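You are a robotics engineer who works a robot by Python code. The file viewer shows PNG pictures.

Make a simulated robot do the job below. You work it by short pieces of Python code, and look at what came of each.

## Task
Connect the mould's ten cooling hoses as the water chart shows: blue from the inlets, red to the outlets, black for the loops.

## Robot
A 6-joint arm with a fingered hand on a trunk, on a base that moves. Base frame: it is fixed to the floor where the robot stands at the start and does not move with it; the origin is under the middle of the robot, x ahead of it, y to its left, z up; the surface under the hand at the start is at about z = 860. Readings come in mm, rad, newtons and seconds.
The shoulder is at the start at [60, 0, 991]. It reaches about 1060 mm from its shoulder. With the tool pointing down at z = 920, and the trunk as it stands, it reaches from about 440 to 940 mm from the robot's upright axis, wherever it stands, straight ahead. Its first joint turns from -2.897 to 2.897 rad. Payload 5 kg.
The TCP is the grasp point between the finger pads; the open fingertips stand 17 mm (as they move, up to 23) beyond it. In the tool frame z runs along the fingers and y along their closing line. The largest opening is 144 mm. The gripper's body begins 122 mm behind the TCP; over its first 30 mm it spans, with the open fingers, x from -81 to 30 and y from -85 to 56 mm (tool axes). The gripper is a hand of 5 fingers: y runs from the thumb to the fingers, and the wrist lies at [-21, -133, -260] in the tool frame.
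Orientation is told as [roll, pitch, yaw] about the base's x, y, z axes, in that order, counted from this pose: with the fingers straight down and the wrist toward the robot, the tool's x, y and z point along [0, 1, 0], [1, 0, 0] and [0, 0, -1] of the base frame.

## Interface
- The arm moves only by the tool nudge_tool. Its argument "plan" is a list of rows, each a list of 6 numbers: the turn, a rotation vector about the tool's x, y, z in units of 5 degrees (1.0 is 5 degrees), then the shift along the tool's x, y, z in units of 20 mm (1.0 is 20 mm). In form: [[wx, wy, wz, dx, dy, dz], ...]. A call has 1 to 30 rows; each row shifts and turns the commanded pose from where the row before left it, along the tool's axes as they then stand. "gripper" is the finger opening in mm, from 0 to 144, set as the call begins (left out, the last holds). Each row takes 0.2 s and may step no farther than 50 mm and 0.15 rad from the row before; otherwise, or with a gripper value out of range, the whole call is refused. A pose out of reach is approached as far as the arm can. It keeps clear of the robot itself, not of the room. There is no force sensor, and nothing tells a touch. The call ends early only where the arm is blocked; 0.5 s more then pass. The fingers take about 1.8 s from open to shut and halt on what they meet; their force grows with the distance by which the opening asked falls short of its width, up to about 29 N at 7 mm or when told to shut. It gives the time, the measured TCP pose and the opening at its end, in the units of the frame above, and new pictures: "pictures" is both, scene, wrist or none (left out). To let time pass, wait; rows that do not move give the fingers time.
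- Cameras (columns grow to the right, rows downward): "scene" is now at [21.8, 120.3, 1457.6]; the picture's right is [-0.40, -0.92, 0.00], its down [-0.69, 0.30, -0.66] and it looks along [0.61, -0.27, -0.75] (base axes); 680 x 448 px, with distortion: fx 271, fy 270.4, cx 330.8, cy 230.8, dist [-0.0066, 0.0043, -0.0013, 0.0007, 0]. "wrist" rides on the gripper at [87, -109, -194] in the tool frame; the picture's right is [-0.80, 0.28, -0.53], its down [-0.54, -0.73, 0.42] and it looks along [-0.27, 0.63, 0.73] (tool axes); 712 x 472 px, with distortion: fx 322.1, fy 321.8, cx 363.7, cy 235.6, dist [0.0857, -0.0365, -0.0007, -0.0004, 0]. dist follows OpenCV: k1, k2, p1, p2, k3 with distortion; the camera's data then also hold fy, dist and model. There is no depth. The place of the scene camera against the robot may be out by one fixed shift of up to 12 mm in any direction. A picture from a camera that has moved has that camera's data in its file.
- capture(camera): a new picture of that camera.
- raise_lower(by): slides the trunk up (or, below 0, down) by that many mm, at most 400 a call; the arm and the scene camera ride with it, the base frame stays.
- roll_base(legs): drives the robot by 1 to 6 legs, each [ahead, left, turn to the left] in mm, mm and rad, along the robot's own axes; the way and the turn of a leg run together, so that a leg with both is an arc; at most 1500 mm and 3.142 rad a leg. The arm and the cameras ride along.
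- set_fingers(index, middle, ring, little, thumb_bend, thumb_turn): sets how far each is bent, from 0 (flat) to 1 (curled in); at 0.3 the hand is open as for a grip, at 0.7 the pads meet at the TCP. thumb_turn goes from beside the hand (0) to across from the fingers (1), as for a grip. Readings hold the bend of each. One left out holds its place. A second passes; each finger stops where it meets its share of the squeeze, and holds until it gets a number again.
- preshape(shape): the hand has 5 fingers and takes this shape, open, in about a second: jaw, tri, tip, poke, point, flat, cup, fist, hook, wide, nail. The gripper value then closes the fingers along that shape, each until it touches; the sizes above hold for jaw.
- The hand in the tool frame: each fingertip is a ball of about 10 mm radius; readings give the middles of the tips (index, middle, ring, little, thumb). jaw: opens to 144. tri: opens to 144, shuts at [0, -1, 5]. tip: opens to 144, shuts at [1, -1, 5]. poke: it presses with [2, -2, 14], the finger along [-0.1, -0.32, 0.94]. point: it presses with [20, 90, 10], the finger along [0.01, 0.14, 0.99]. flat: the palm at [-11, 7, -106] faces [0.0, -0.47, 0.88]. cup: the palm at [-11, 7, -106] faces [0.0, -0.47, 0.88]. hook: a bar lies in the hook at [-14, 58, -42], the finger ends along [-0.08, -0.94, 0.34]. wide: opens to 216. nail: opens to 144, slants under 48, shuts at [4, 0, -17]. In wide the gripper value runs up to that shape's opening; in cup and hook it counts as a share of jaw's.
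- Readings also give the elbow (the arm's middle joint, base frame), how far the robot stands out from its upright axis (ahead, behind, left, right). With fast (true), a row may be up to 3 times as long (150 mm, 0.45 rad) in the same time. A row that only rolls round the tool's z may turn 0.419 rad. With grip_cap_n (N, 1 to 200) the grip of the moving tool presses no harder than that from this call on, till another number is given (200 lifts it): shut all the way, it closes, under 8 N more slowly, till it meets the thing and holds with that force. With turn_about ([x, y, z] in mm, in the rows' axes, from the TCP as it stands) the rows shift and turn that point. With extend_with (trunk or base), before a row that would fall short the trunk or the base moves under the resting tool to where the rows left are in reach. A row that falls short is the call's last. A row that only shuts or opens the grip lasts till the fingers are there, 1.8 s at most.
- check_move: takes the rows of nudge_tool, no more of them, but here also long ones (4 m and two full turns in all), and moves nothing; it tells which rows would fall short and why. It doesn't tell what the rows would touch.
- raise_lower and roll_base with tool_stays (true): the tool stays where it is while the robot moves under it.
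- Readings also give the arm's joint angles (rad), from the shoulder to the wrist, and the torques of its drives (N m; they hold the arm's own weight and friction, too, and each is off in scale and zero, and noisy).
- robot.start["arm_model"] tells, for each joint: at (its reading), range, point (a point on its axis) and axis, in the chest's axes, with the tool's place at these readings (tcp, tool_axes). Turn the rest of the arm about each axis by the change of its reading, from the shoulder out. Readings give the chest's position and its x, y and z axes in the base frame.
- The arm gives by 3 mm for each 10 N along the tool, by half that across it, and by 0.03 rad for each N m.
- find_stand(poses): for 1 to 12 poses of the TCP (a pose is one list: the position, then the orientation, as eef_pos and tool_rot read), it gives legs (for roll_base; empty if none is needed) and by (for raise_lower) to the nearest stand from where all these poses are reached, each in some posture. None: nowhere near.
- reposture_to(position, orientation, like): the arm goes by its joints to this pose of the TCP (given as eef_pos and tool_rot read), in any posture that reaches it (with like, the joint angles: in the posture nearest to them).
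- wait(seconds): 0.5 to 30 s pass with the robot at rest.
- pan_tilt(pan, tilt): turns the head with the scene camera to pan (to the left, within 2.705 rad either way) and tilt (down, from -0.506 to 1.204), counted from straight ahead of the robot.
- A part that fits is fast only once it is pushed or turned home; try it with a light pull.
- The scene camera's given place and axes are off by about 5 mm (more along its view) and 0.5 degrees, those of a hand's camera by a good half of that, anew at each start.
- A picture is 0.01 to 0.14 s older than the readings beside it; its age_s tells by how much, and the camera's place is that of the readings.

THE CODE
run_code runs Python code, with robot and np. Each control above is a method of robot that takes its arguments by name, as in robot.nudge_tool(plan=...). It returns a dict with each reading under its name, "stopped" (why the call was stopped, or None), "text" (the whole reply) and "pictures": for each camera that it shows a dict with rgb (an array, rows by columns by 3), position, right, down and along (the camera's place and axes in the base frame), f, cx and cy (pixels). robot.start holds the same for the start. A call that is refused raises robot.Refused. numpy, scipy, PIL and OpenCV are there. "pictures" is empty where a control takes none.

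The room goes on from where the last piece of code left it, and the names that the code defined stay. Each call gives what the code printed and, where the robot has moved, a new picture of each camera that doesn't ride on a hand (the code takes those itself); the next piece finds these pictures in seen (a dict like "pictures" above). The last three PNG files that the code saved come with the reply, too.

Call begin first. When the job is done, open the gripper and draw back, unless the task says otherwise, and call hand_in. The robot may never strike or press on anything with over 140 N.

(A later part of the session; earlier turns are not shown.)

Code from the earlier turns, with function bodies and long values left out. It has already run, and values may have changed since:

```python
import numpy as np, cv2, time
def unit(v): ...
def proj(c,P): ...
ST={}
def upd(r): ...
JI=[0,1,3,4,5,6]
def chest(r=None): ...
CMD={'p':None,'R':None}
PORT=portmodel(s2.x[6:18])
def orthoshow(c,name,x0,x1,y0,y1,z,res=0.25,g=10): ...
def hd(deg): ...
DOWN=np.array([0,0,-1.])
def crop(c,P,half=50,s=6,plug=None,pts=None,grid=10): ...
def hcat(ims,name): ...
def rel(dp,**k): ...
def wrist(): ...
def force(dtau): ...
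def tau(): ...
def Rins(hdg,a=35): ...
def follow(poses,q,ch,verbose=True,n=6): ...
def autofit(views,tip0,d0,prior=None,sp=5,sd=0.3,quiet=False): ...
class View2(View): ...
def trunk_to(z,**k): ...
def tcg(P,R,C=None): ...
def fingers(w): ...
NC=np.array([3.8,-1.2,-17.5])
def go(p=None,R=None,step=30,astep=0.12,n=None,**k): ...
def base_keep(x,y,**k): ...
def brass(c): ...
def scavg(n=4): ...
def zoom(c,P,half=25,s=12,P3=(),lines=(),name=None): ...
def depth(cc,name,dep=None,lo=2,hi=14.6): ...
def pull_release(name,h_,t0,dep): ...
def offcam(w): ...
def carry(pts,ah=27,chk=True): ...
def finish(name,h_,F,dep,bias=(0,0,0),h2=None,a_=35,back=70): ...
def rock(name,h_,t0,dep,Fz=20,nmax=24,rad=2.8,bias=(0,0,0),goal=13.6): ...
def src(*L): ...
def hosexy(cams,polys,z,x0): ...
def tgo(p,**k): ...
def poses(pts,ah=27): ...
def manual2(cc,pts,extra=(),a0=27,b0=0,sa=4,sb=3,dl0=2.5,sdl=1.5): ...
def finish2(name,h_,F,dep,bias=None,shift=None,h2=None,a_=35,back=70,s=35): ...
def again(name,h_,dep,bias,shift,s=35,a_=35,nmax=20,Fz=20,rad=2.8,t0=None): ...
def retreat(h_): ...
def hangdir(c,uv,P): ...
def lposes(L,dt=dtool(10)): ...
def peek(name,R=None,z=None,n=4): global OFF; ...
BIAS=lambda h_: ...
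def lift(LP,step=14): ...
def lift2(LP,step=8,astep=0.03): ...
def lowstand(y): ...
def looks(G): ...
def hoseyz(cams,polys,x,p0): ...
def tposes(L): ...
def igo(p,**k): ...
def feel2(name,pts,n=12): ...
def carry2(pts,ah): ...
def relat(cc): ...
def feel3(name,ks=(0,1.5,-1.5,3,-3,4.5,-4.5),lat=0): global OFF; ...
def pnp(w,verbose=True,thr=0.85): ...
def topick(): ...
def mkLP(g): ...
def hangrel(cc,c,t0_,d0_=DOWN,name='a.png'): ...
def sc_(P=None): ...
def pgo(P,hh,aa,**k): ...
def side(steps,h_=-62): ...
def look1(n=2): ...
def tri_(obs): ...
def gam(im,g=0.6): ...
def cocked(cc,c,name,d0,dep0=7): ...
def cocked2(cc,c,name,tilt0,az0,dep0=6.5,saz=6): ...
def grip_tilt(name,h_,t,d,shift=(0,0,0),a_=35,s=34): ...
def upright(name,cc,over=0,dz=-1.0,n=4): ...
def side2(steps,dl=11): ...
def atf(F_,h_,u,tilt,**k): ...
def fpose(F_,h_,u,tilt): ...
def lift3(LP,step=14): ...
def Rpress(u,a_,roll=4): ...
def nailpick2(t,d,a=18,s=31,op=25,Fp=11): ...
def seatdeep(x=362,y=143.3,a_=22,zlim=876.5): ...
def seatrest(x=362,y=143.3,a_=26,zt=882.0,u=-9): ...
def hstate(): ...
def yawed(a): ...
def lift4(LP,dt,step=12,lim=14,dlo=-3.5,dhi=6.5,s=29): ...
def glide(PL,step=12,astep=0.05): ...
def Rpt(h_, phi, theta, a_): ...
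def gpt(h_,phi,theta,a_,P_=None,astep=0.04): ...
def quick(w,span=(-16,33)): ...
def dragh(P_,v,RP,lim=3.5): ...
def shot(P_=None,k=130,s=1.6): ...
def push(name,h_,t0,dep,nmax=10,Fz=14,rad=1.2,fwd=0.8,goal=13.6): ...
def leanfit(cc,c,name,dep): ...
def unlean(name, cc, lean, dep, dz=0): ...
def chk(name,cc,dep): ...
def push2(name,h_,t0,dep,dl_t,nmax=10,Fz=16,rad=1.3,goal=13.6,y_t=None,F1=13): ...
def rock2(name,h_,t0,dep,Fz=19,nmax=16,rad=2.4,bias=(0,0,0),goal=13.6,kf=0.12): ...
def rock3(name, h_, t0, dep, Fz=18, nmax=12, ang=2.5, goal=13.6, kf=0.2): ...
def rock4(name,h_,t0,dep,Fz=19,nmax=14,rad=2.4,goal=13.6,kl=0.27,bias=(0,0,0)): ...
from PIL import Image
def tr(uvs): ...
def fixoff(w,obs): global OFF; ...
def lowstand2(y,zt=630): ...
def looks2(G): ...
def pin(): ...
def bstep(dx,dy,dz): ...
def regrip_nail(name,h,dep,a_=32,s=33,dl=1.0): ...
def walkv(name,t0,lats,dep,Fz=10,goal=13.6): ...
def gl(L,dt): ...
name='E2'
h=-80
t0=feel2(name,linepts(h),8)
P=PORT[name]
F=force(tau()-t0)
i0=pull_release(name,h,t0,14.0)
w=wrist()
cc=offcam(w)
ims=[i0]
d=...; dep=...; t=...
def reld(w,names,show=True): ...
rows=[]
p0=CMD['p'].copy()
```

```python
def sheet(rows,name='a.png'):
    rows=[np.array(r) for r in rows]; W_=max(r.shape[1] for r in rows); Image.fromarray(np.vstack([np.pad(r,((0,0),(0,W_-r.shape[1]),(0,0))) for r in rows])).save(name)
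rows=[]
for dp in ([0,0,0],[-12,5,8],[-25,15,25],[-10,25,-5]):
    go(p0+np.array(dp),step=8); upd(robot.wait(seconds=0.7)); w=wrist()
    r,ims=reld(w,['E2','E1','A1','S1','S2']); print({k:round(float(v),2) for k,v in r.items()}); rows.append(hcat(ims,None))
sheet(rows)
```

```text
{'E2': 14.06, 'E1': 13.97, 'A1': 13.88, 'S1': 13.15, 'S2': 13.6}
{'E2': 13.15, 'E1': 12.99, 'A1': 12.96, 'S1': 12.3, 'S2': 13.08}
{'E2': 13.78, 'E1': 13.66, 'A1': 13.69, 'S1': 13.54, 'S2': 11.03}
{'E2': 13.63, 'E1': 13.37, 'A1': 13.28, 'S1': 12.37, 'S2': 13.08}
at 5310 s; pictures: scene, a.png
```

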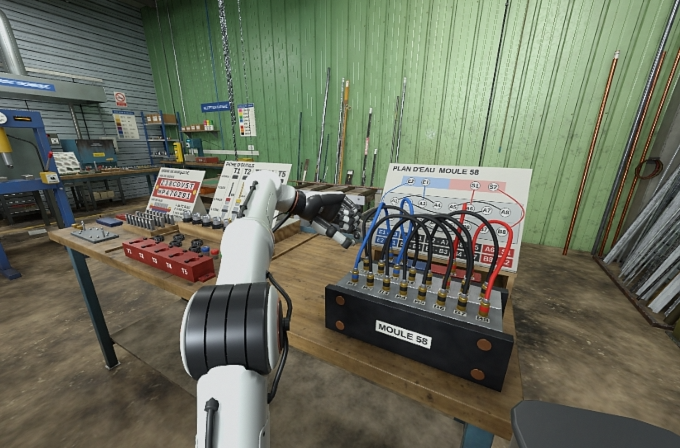

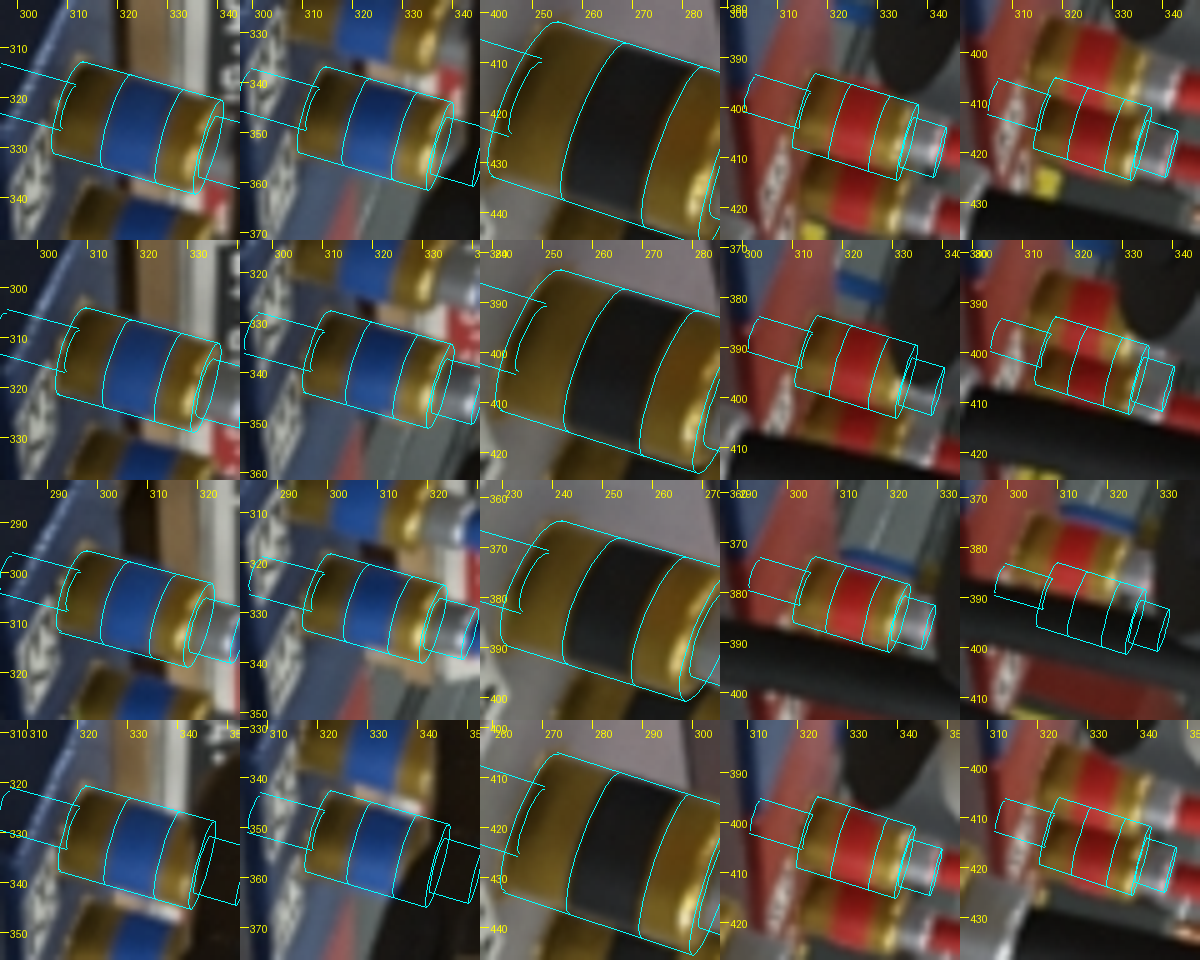

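```python
print({k:v.round(1) for k,v in PORT.items() if k[0] in 'SE'})
def occl(w,nm):
    """how clear the line of sight to a plug is (mm from other plugs' axes)"""
    C=w['position'][:2]; P=PORT[nm][:2]; v=P-C; L=np.linalg.norm(v); v=v/L; out=[]
    for k,Q in PORT.items():
        if k==nm: continue
        a_=(Q[:2]-C)@v; s_=abs(np.cross(v,Q[:2]-C))
        if 0<a_<L+90: out.append((round(float(s_*L/a_),0),k,'front' if a_<L else 'behind'))
    return sorted(out)[:2]
import warnings; warnings.filterwarnings('ignore')
# where would the camera see S1 and S2 best from the left or front?
best=[]
for x in range(180,520,10):
    for y in range(-760,-40,10):
        f={'position':np.array([x,y,1020.])}
        o1=occl(f,'S1')[0][0]; o2=occl(f,'S2')[0][0]; L=np.hypot(x-588,y-PORT['S1'][1])
        if min(o1,o2)>18.5 and (x<230 or y>-130 or y<-680): best.append((round(L),x,y,o1,o2))
print(sorted(best)[:25])
```

```text
{'E2': array([ 588.2, -302.8,  970.4]), 'E1': array([ 588.3, -342.9,  970.4]), 'S1': array([ 588.6, -463.3,  970.4]), 'S2': array([ 588.7, -503.4,  970.4])}
[(256, 470, -690, 22.0, 19.0), (260, 460, -690, 23.0, 20.0), (265, 450, -690, 24.0, 21.0), (269, 460, -700, 22.0, 19.0), (271, 440, -690, 25.0, 22.0), (274, 450, -700, 23.0, 20.0), (276, 430, -690, 26.0, 23.0), (278, 460, -710, 21.0, 19.0), (279, 440, -700, 24.0, 22.0), (282, 420, -690, 27.0, 24.0), (283, 450, -710, 23.0, 20.0), (285, 430, -700, 25.0, 23.0), (288, 410, -690, 28.0, 25.0), (288, 440, -710, 24.0, 21.0), (290, 420, -700, 26.0, 23.0), (291, 450, -720, 22.0, 19.0), (293, 430, -710, 25.0, 22.0), (295, 400, -690, 29.0, 26.0), (296, 410, -700, 27.0, 24.0), (296, 440, -720, 23.0, 20.0), (298, 420, -710, 26.0, 23.0), (300, 450, -730, 21.0, 19.0), (301, 390, -690, 29.0, 27.0), (301, 430, -720, 24.0,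 21.0), (302, 400, -700, 28.0, 25.0)]
at 5310 s; pictures: none, as the robot has not moved
```

```python
go([520,-120,1070],Rins(-78,33),step=15,astep=0.06)
base_keep(-215,-445); print(ST['p'])
go([340,-200,1060],Rins(-50,36),step=15,astep=0.06)
base_keep(-245,-540); print(ST['p'])
R=Rins(-32,36); go(tcg([345,-300,1045],R,NC),R,step=15,astep=0.06); upd(robot.wait(seconds=0.7)); w=wrist(); Image.fromarray(w['rgb']).resize((1424,944),Image.BICUBIC).save('b.png'); print(w['position'])
```

```text
[ 361.2 -125.  1069.5]
[ 313.  -295.8 1060. ]
[ 127.966 -290.76  1082.301]
at 5320 s; pictures: scene, b.png
```

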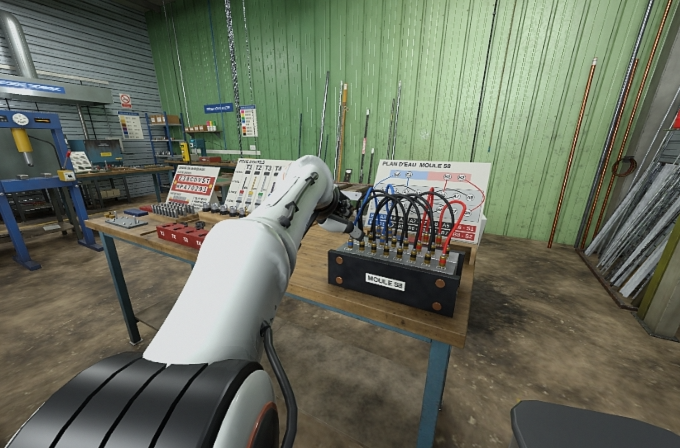

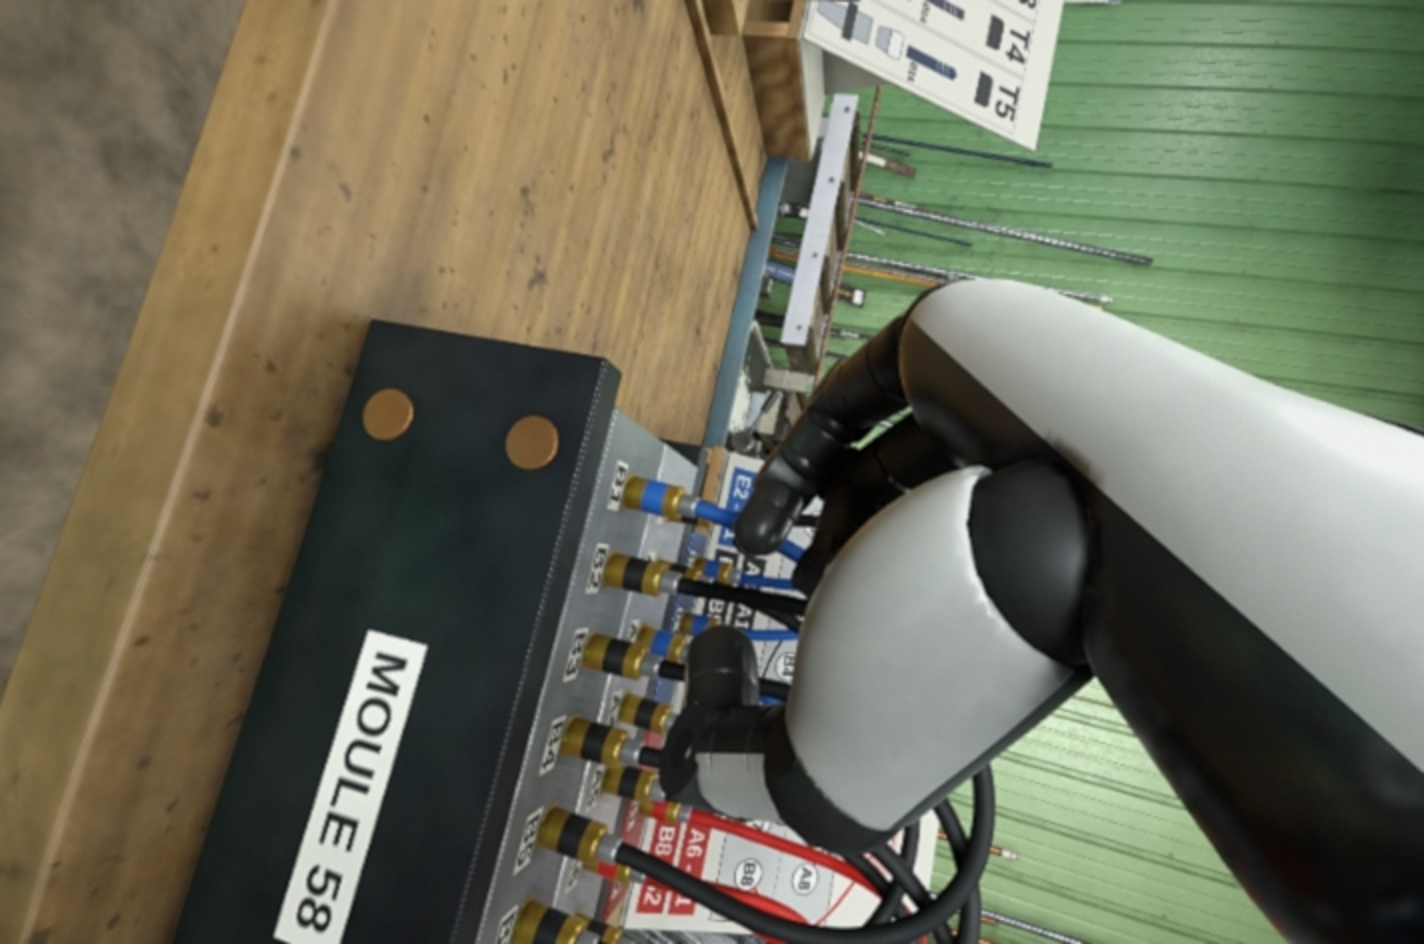

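```python
go(tcg([362,-320,1035],R,NC),R,step=12); VIEWS=[]
for k in range(7):
    upd(robot.wait(seconds=0.7)); VIEWS.append(wrist()); print(VIEWS[-1]['position'].round(),end=' ')
    if k<6:
        b=ST['r']['robot x, y, heading']; base_keep(-245,b[1]-47)
print(ST['r']['robot x, y, heading'])
def visible(w,nm):
    cc=offcam(w); P=PORT[nm]; uv=proj(cc,np.array([P+[0,0,z] for z in (0,14,28)]))
    if uv[:,1].min()<18 or uv[:,1].max()>455: return False
    if (uv[:,0]>325).any() and 235<uv[:,1].mean()<420: return False
    return True
TAB=[]; rows=[]
for w in VIEWS:
    nms=[n_ for n_ in PORT if visible(w,n_)]
    r,ims=reld(w,nms); TAB.append(r); print({k:round(float(v),1) for k,v in r.items()})
    rows.append(hcat([im.resize((130,130)) for im in ims][:14],None))
sheet(rows)
```

```text
[ 144. -308. 1072.] [ 141. -355. 1070.] [ 141. -400. 1070.] [ 141. -446. 1071.] [ 142. -493. 1071.] [ 143. -539. 1071.] [ 141. -578. 1071.] [-246.2, -810.4, 1.841]
{'B1': 13.2, 'B4': 13.2, 'B5': 12.8, 'A6': 14.7, 'S2': 16.3}
{'A1': 14.1, 'B1': 14.3, 'B2': 14.4, 'B6': 14.1, 'B7': 14.1}
{'A1': 14.3, 'B1': 14.0, 'A2': 14.2, 'B2': 14.1, 'A3': 13.9, 'B3': 14.3, 'B7': 13.9, 'B8': 13.8, 'E2': 14.6}
{'A1': 15.1, 'B1': 13.5, 'A2': 14.3, 'B2': 13.5, 'A3': 13.4, 'B3': 13.4, 'A4': 13.3, 'B4': 13.5, 'B8': 13.1, 'E2': 14.1, 'E1': 13.6}
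{'A1': 14.0, 'B1': 13.6, 'A2': 15.3, 'B2': 13.8, 'A3': 14.0, 'B3': 13.7, 'A4': 13.6, 'B4': 13.8, 'A5': 13.6, 'B5': 13.9, 'E2': 15.2, 'E1': 14.1}
{'A1': 13.2, 'A2': 13.3, 'B2': 13.4, 'A3': 14.2, 'B3': 13.3, 'A4': 14.3, 'B4': 13.1, 'A5': 13.2, 'B5': 13.2, 'A6': 13.6, 'B6': 13.3, 'B7': 13.3, 'E2': 13.7, 'E1': 14.2, 'S1': 13.1}
{'A1': 13.6, 'A2': 13.6, 'A3': 13.4, 'B3': 13.4, 'A4': 14.8, 'B4': 13.5, 'A5': 14.0, 'B5': 13.6, 'A6': 13.9, 'B6': 13.8, 'A7': 13.4, 'B7': 13.7, 'B8': 13.4, 'E2': 13.2, 'E1': 13.3, 'S1': 15.0, 'S2': 15.1}
at 5333 s; pictures: scene, a.png
```

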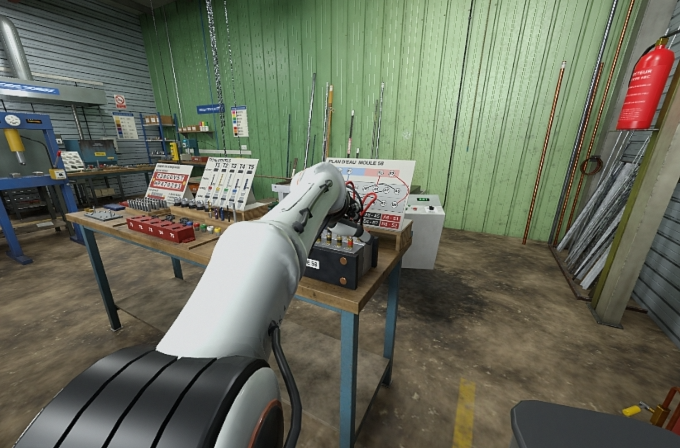

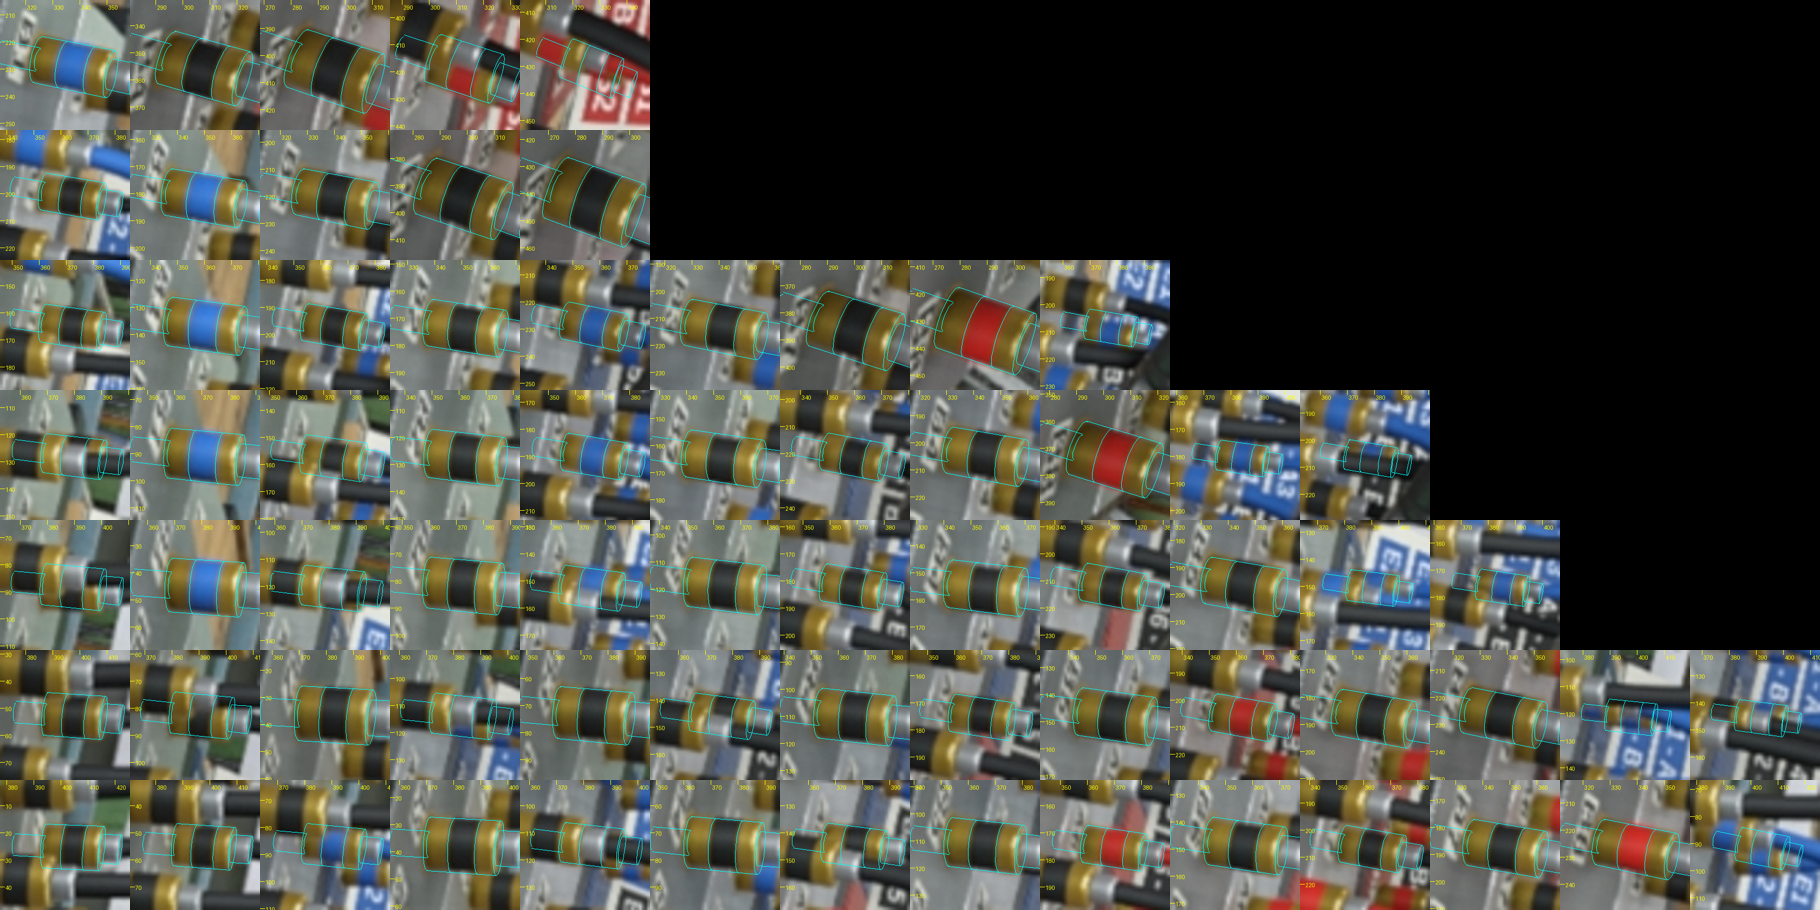

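```python
base_keep(-215,-900); print(ST['p'],ST['r']['robot x, y, heading'])
rows=[]; V2=[]
for P_,hh in (([400,-690,1030],-15),([440,-700,1020],-5),([470,-705,1025],0)):
    R=Rins(hh,34); PL=[(tcg(P_,R,NC),R)]
    o=follow(PL,np.array(ST['r']['joint angles']),chest())
    if o[0][3]>0.005 or o[0][0][JI][2]<0.5 or o[0][2]<0.1: print('skip'); continue
    go(PL[0][0],R,step=12,astep=0.05); upd(robot.wait(seconds=0.7)); w=wrist(); V2.append(w)
    nms=[n_ for n_ in ('A6','A7','A8','B7','B8','S1','S2') if proj(offcam(w),PORT[n_])[1]>15]
    r,ims=reld(w,nms); print(w['position'].round(),{k:round(float(v),2) for k,v in r.items()}); rows.append(hcat(ims,None))
sheet(rows); Image.fromarray(V2[-1]['rgb']).resize((1424,944),Image.BICUBIC).save('b.png')
```

```text
[ 403.9 -683.2 1027.5] [-216.5, -895.1, 1.843]
[ 416. -693. 1023.] [ 1.67 -0.08  1.6   0.33  0.68 -1.93] sv 0.30 lim 0.96 err 0.000 elbow [-217. -839. 1130.] wr [ 185. -769. 1187.]
[ 188. -744. 1059.] {'A6': 15.39, 'A7': 13.09, 'A8': 12.73, 'B7': 13.18, 'B8': 12.74, 'S1': 14.24, 'S2': 12.81}
[ 457. -700. 1013.] [ 1.79  0.07  1.47  0.59  0.88 -2.37] sv 0.34 lim 0.63 err 0.000 elbow [-166. -838. 1124.] wr [ 242. -815. 1177.]
[ 240. -791. 1050.] {'A6': 12.33, 'A7': 12.27, 'A8': 12.16, 'B7': 12.41, 'B8': 12.03, 'S1': 12.14, 'S2': 12.14}
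[ 487. -704. 1018.] [ 1.84  0.19  1.31  0.6   1.03 -2.5 ] sv 0.43 lim 0.50 err 0.000 elbow [-124. -840. 1114.] wr [ 283. -837. 1182.]
[ 280. -814. 1053.] {'A6': 13.13, 'A7': 13.05, 'A8': 13.1, 'B7': 13.18, 'B8': 13.02, 'S1': 13.31, 'S2': 12.96}
at 5340 s; pictures: scene, a.png, b.png
```

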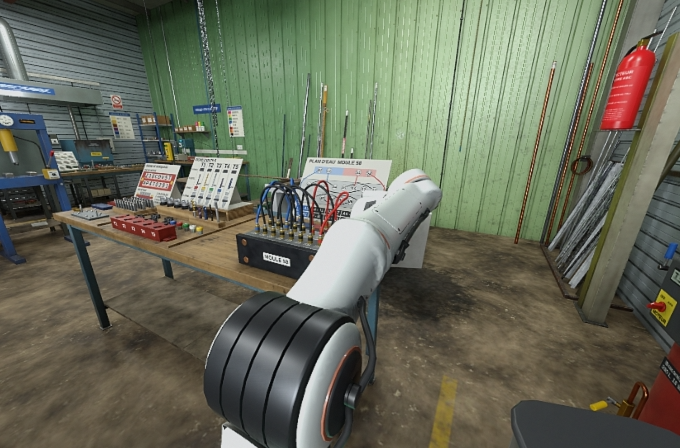

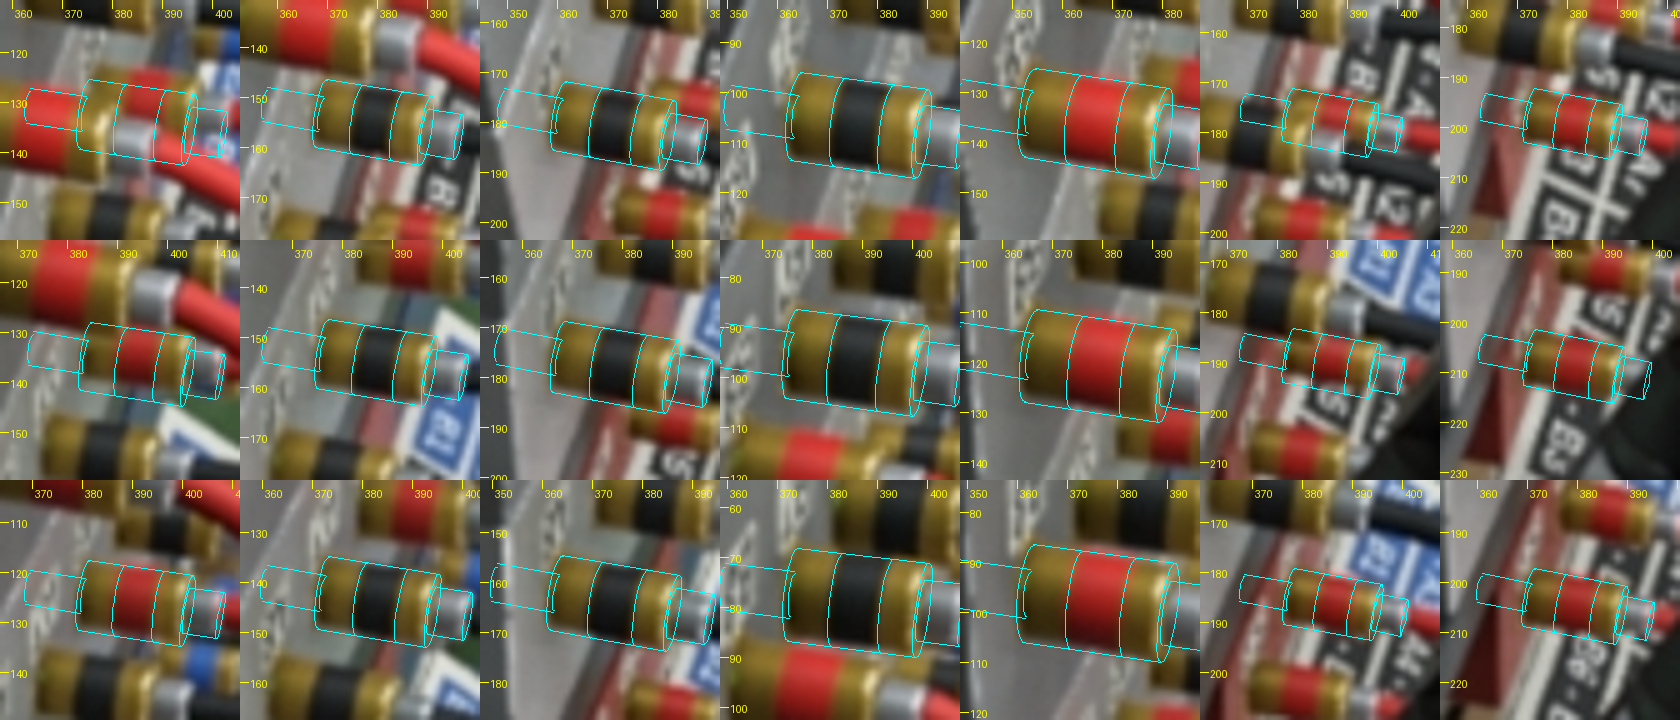

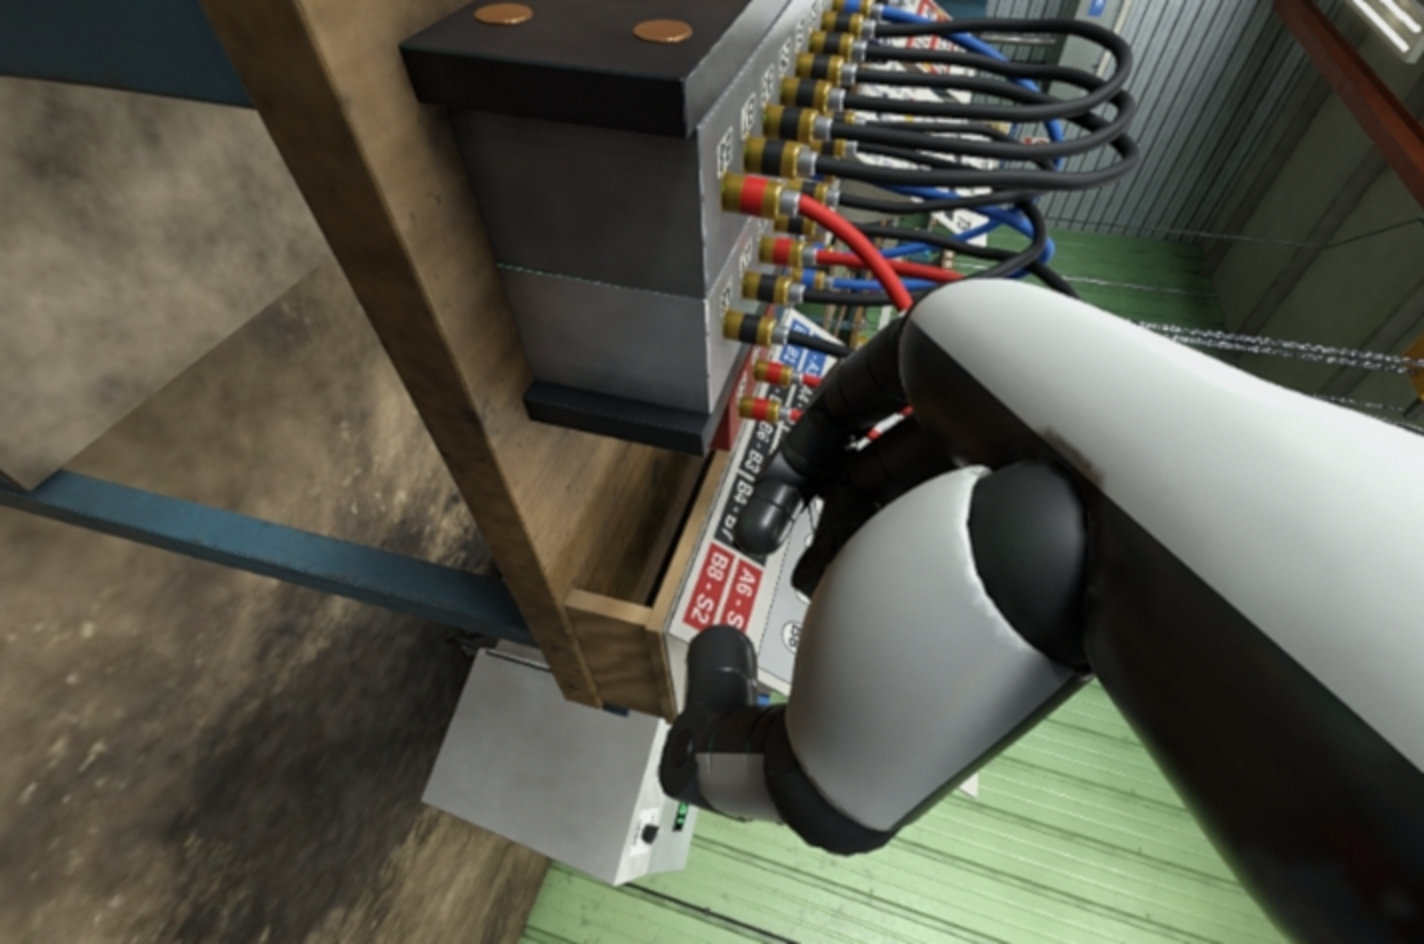

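```python
R=Rins(-25,36); go(tcg([380,-690,1060],R,NC),R,step=15,astep=0.06)
R=Rins(-40,42); go(tcg([335,-660,1100],R,NC),R,step=15,astep=0.06)
base_keep(-290,-895); trunk_to(930); print(ST['p'])
base_keep(-290,-760); print(ST['p'])
R=Rins(-35,55); PL=[(tcg([340,-540,1270],R,NC),R)]; o=follow(PL,np.array(ST['r']['joint angles']),chest())
go(PL[0][0],R,step=15,astep=0.06); upd(robot.wait(seconds=0.7)); w=wrist(); c=scavg(4)
hcat([zoom(w,[500,-400,1040],150,4,[]).rotate(90)],'a.png')
hcat([zoom(c,[520,-400,1070],75,8,[])],'b.png')
```

```text
[ 270.3 -667.7 1247. ]
[ 272.9 -530.5 1247.3]
[ 351. -547. 1258.] [ 1.59  0.31  0.76 -0.37  1.44 -1.32] sv 0.26 lim 0.72 err 0.000 elbow [-164. -666. 1253.] wr [ 167. -580. 1483.]
at 5351 s; pictures: scene, a.png, b.png
```

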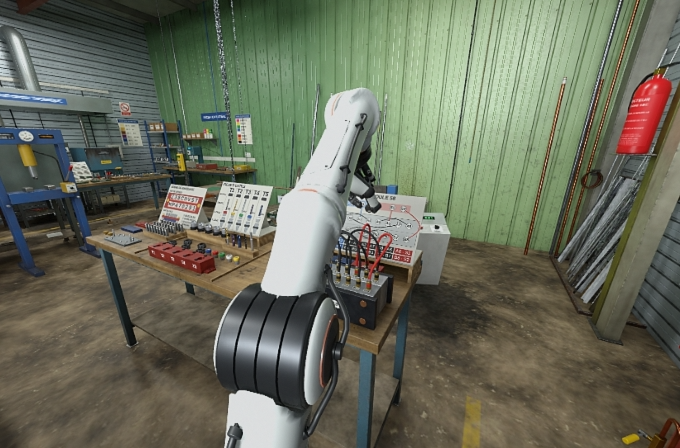

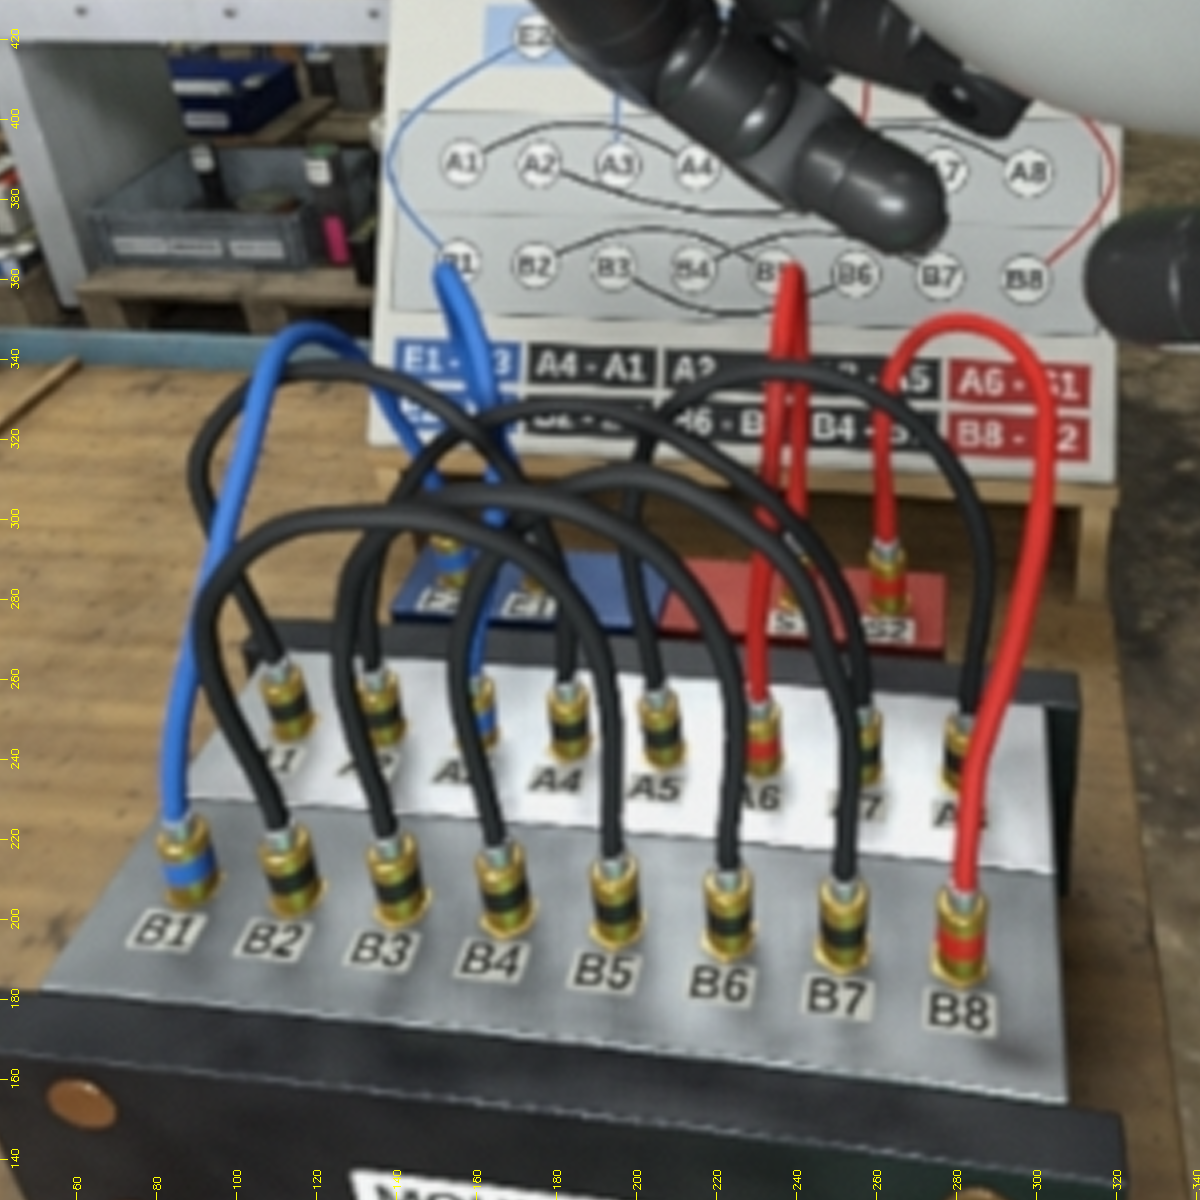

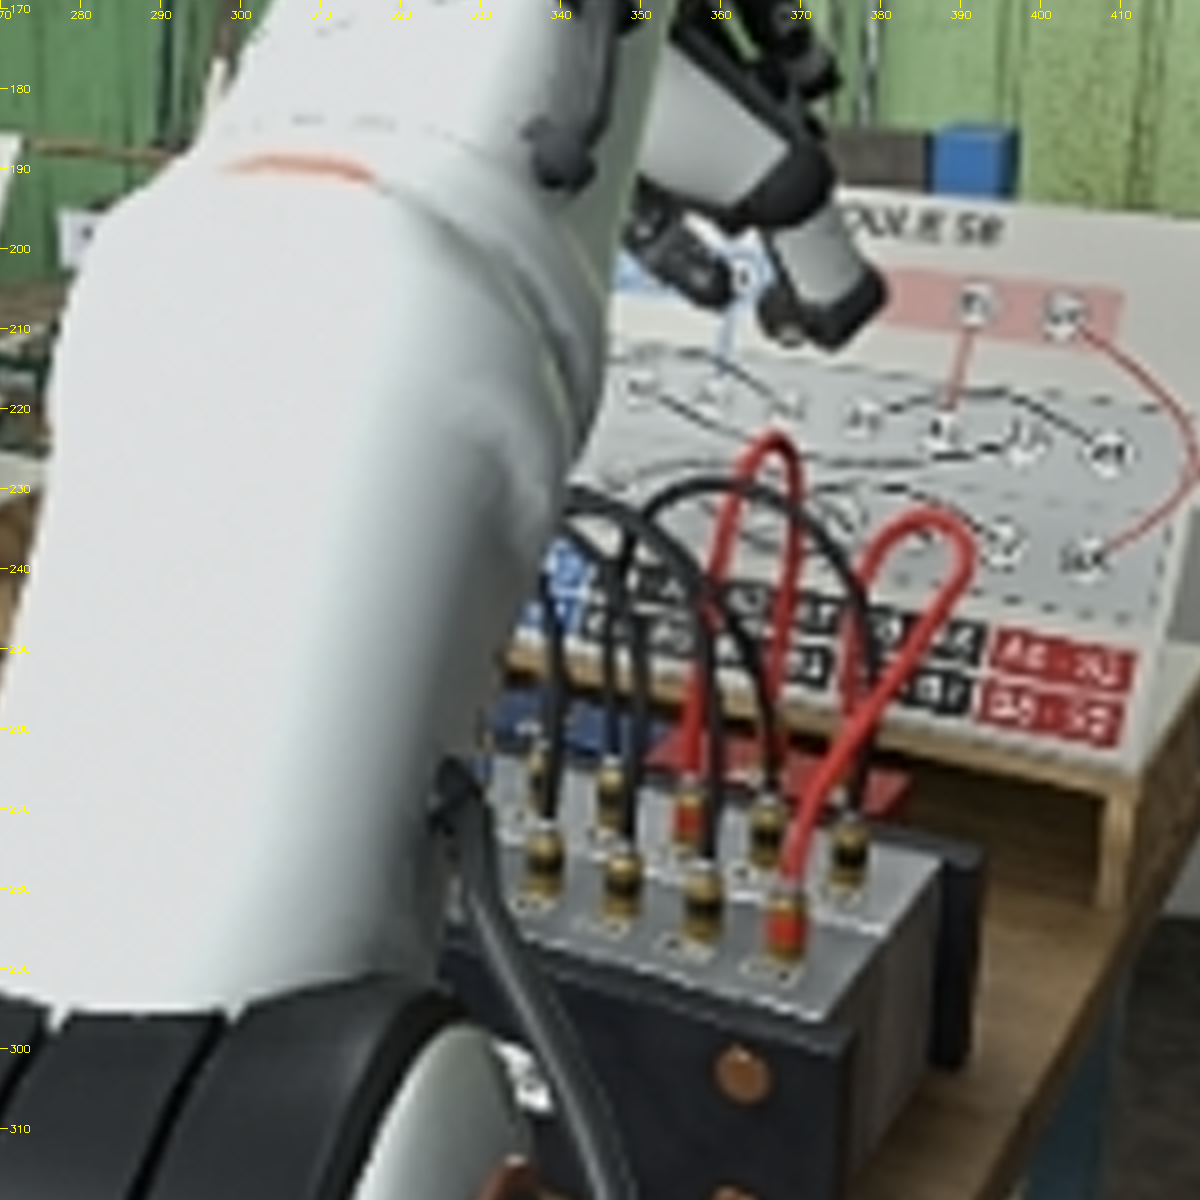

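```python
R=Rins(-55,45); go([250,-470,1280],R,step=15,astep=0.06)
upd(robot.preshape(shape='jaw')); go(gripper=144)
base_keep(-290,-330); upd(robot.wait(seconds=1.0))
R=Rins(-75,45); go([215,-130,1290],R,step=15,astep=0.06)
print(ST['p'],ST['r']['robot x, y, heading'])
c=scavg(4); s0=robot.start['pictures']['scene']
ims=[orthoshow(k,None,290,800,-680,620,875,1.0,100) for k in (s0,c)]
sheet(ims,'a.png')
```

```text
[ 214.  -130.9 1289.4] [-294.5, -335.5, 1.847]
at 5362 s; pictures: scene, a.png
```

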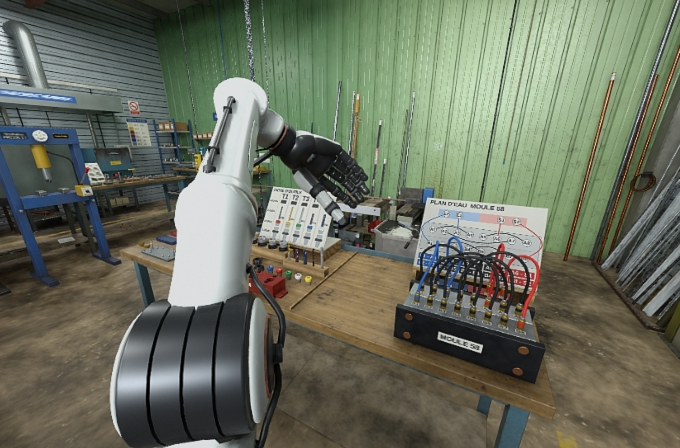

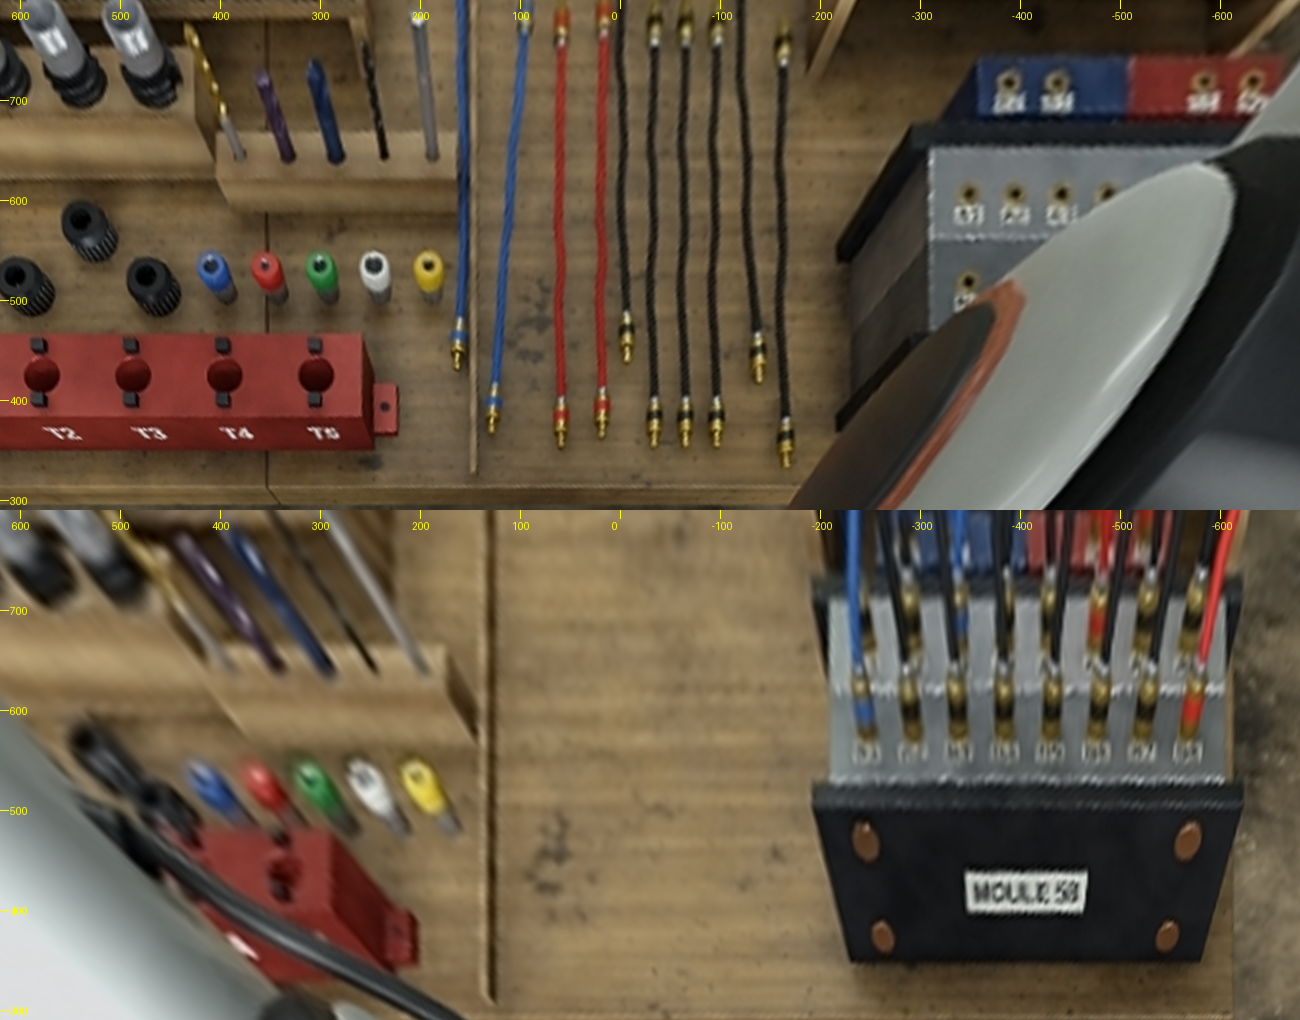

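Request:
hand_in()

```text
Handed in.
```

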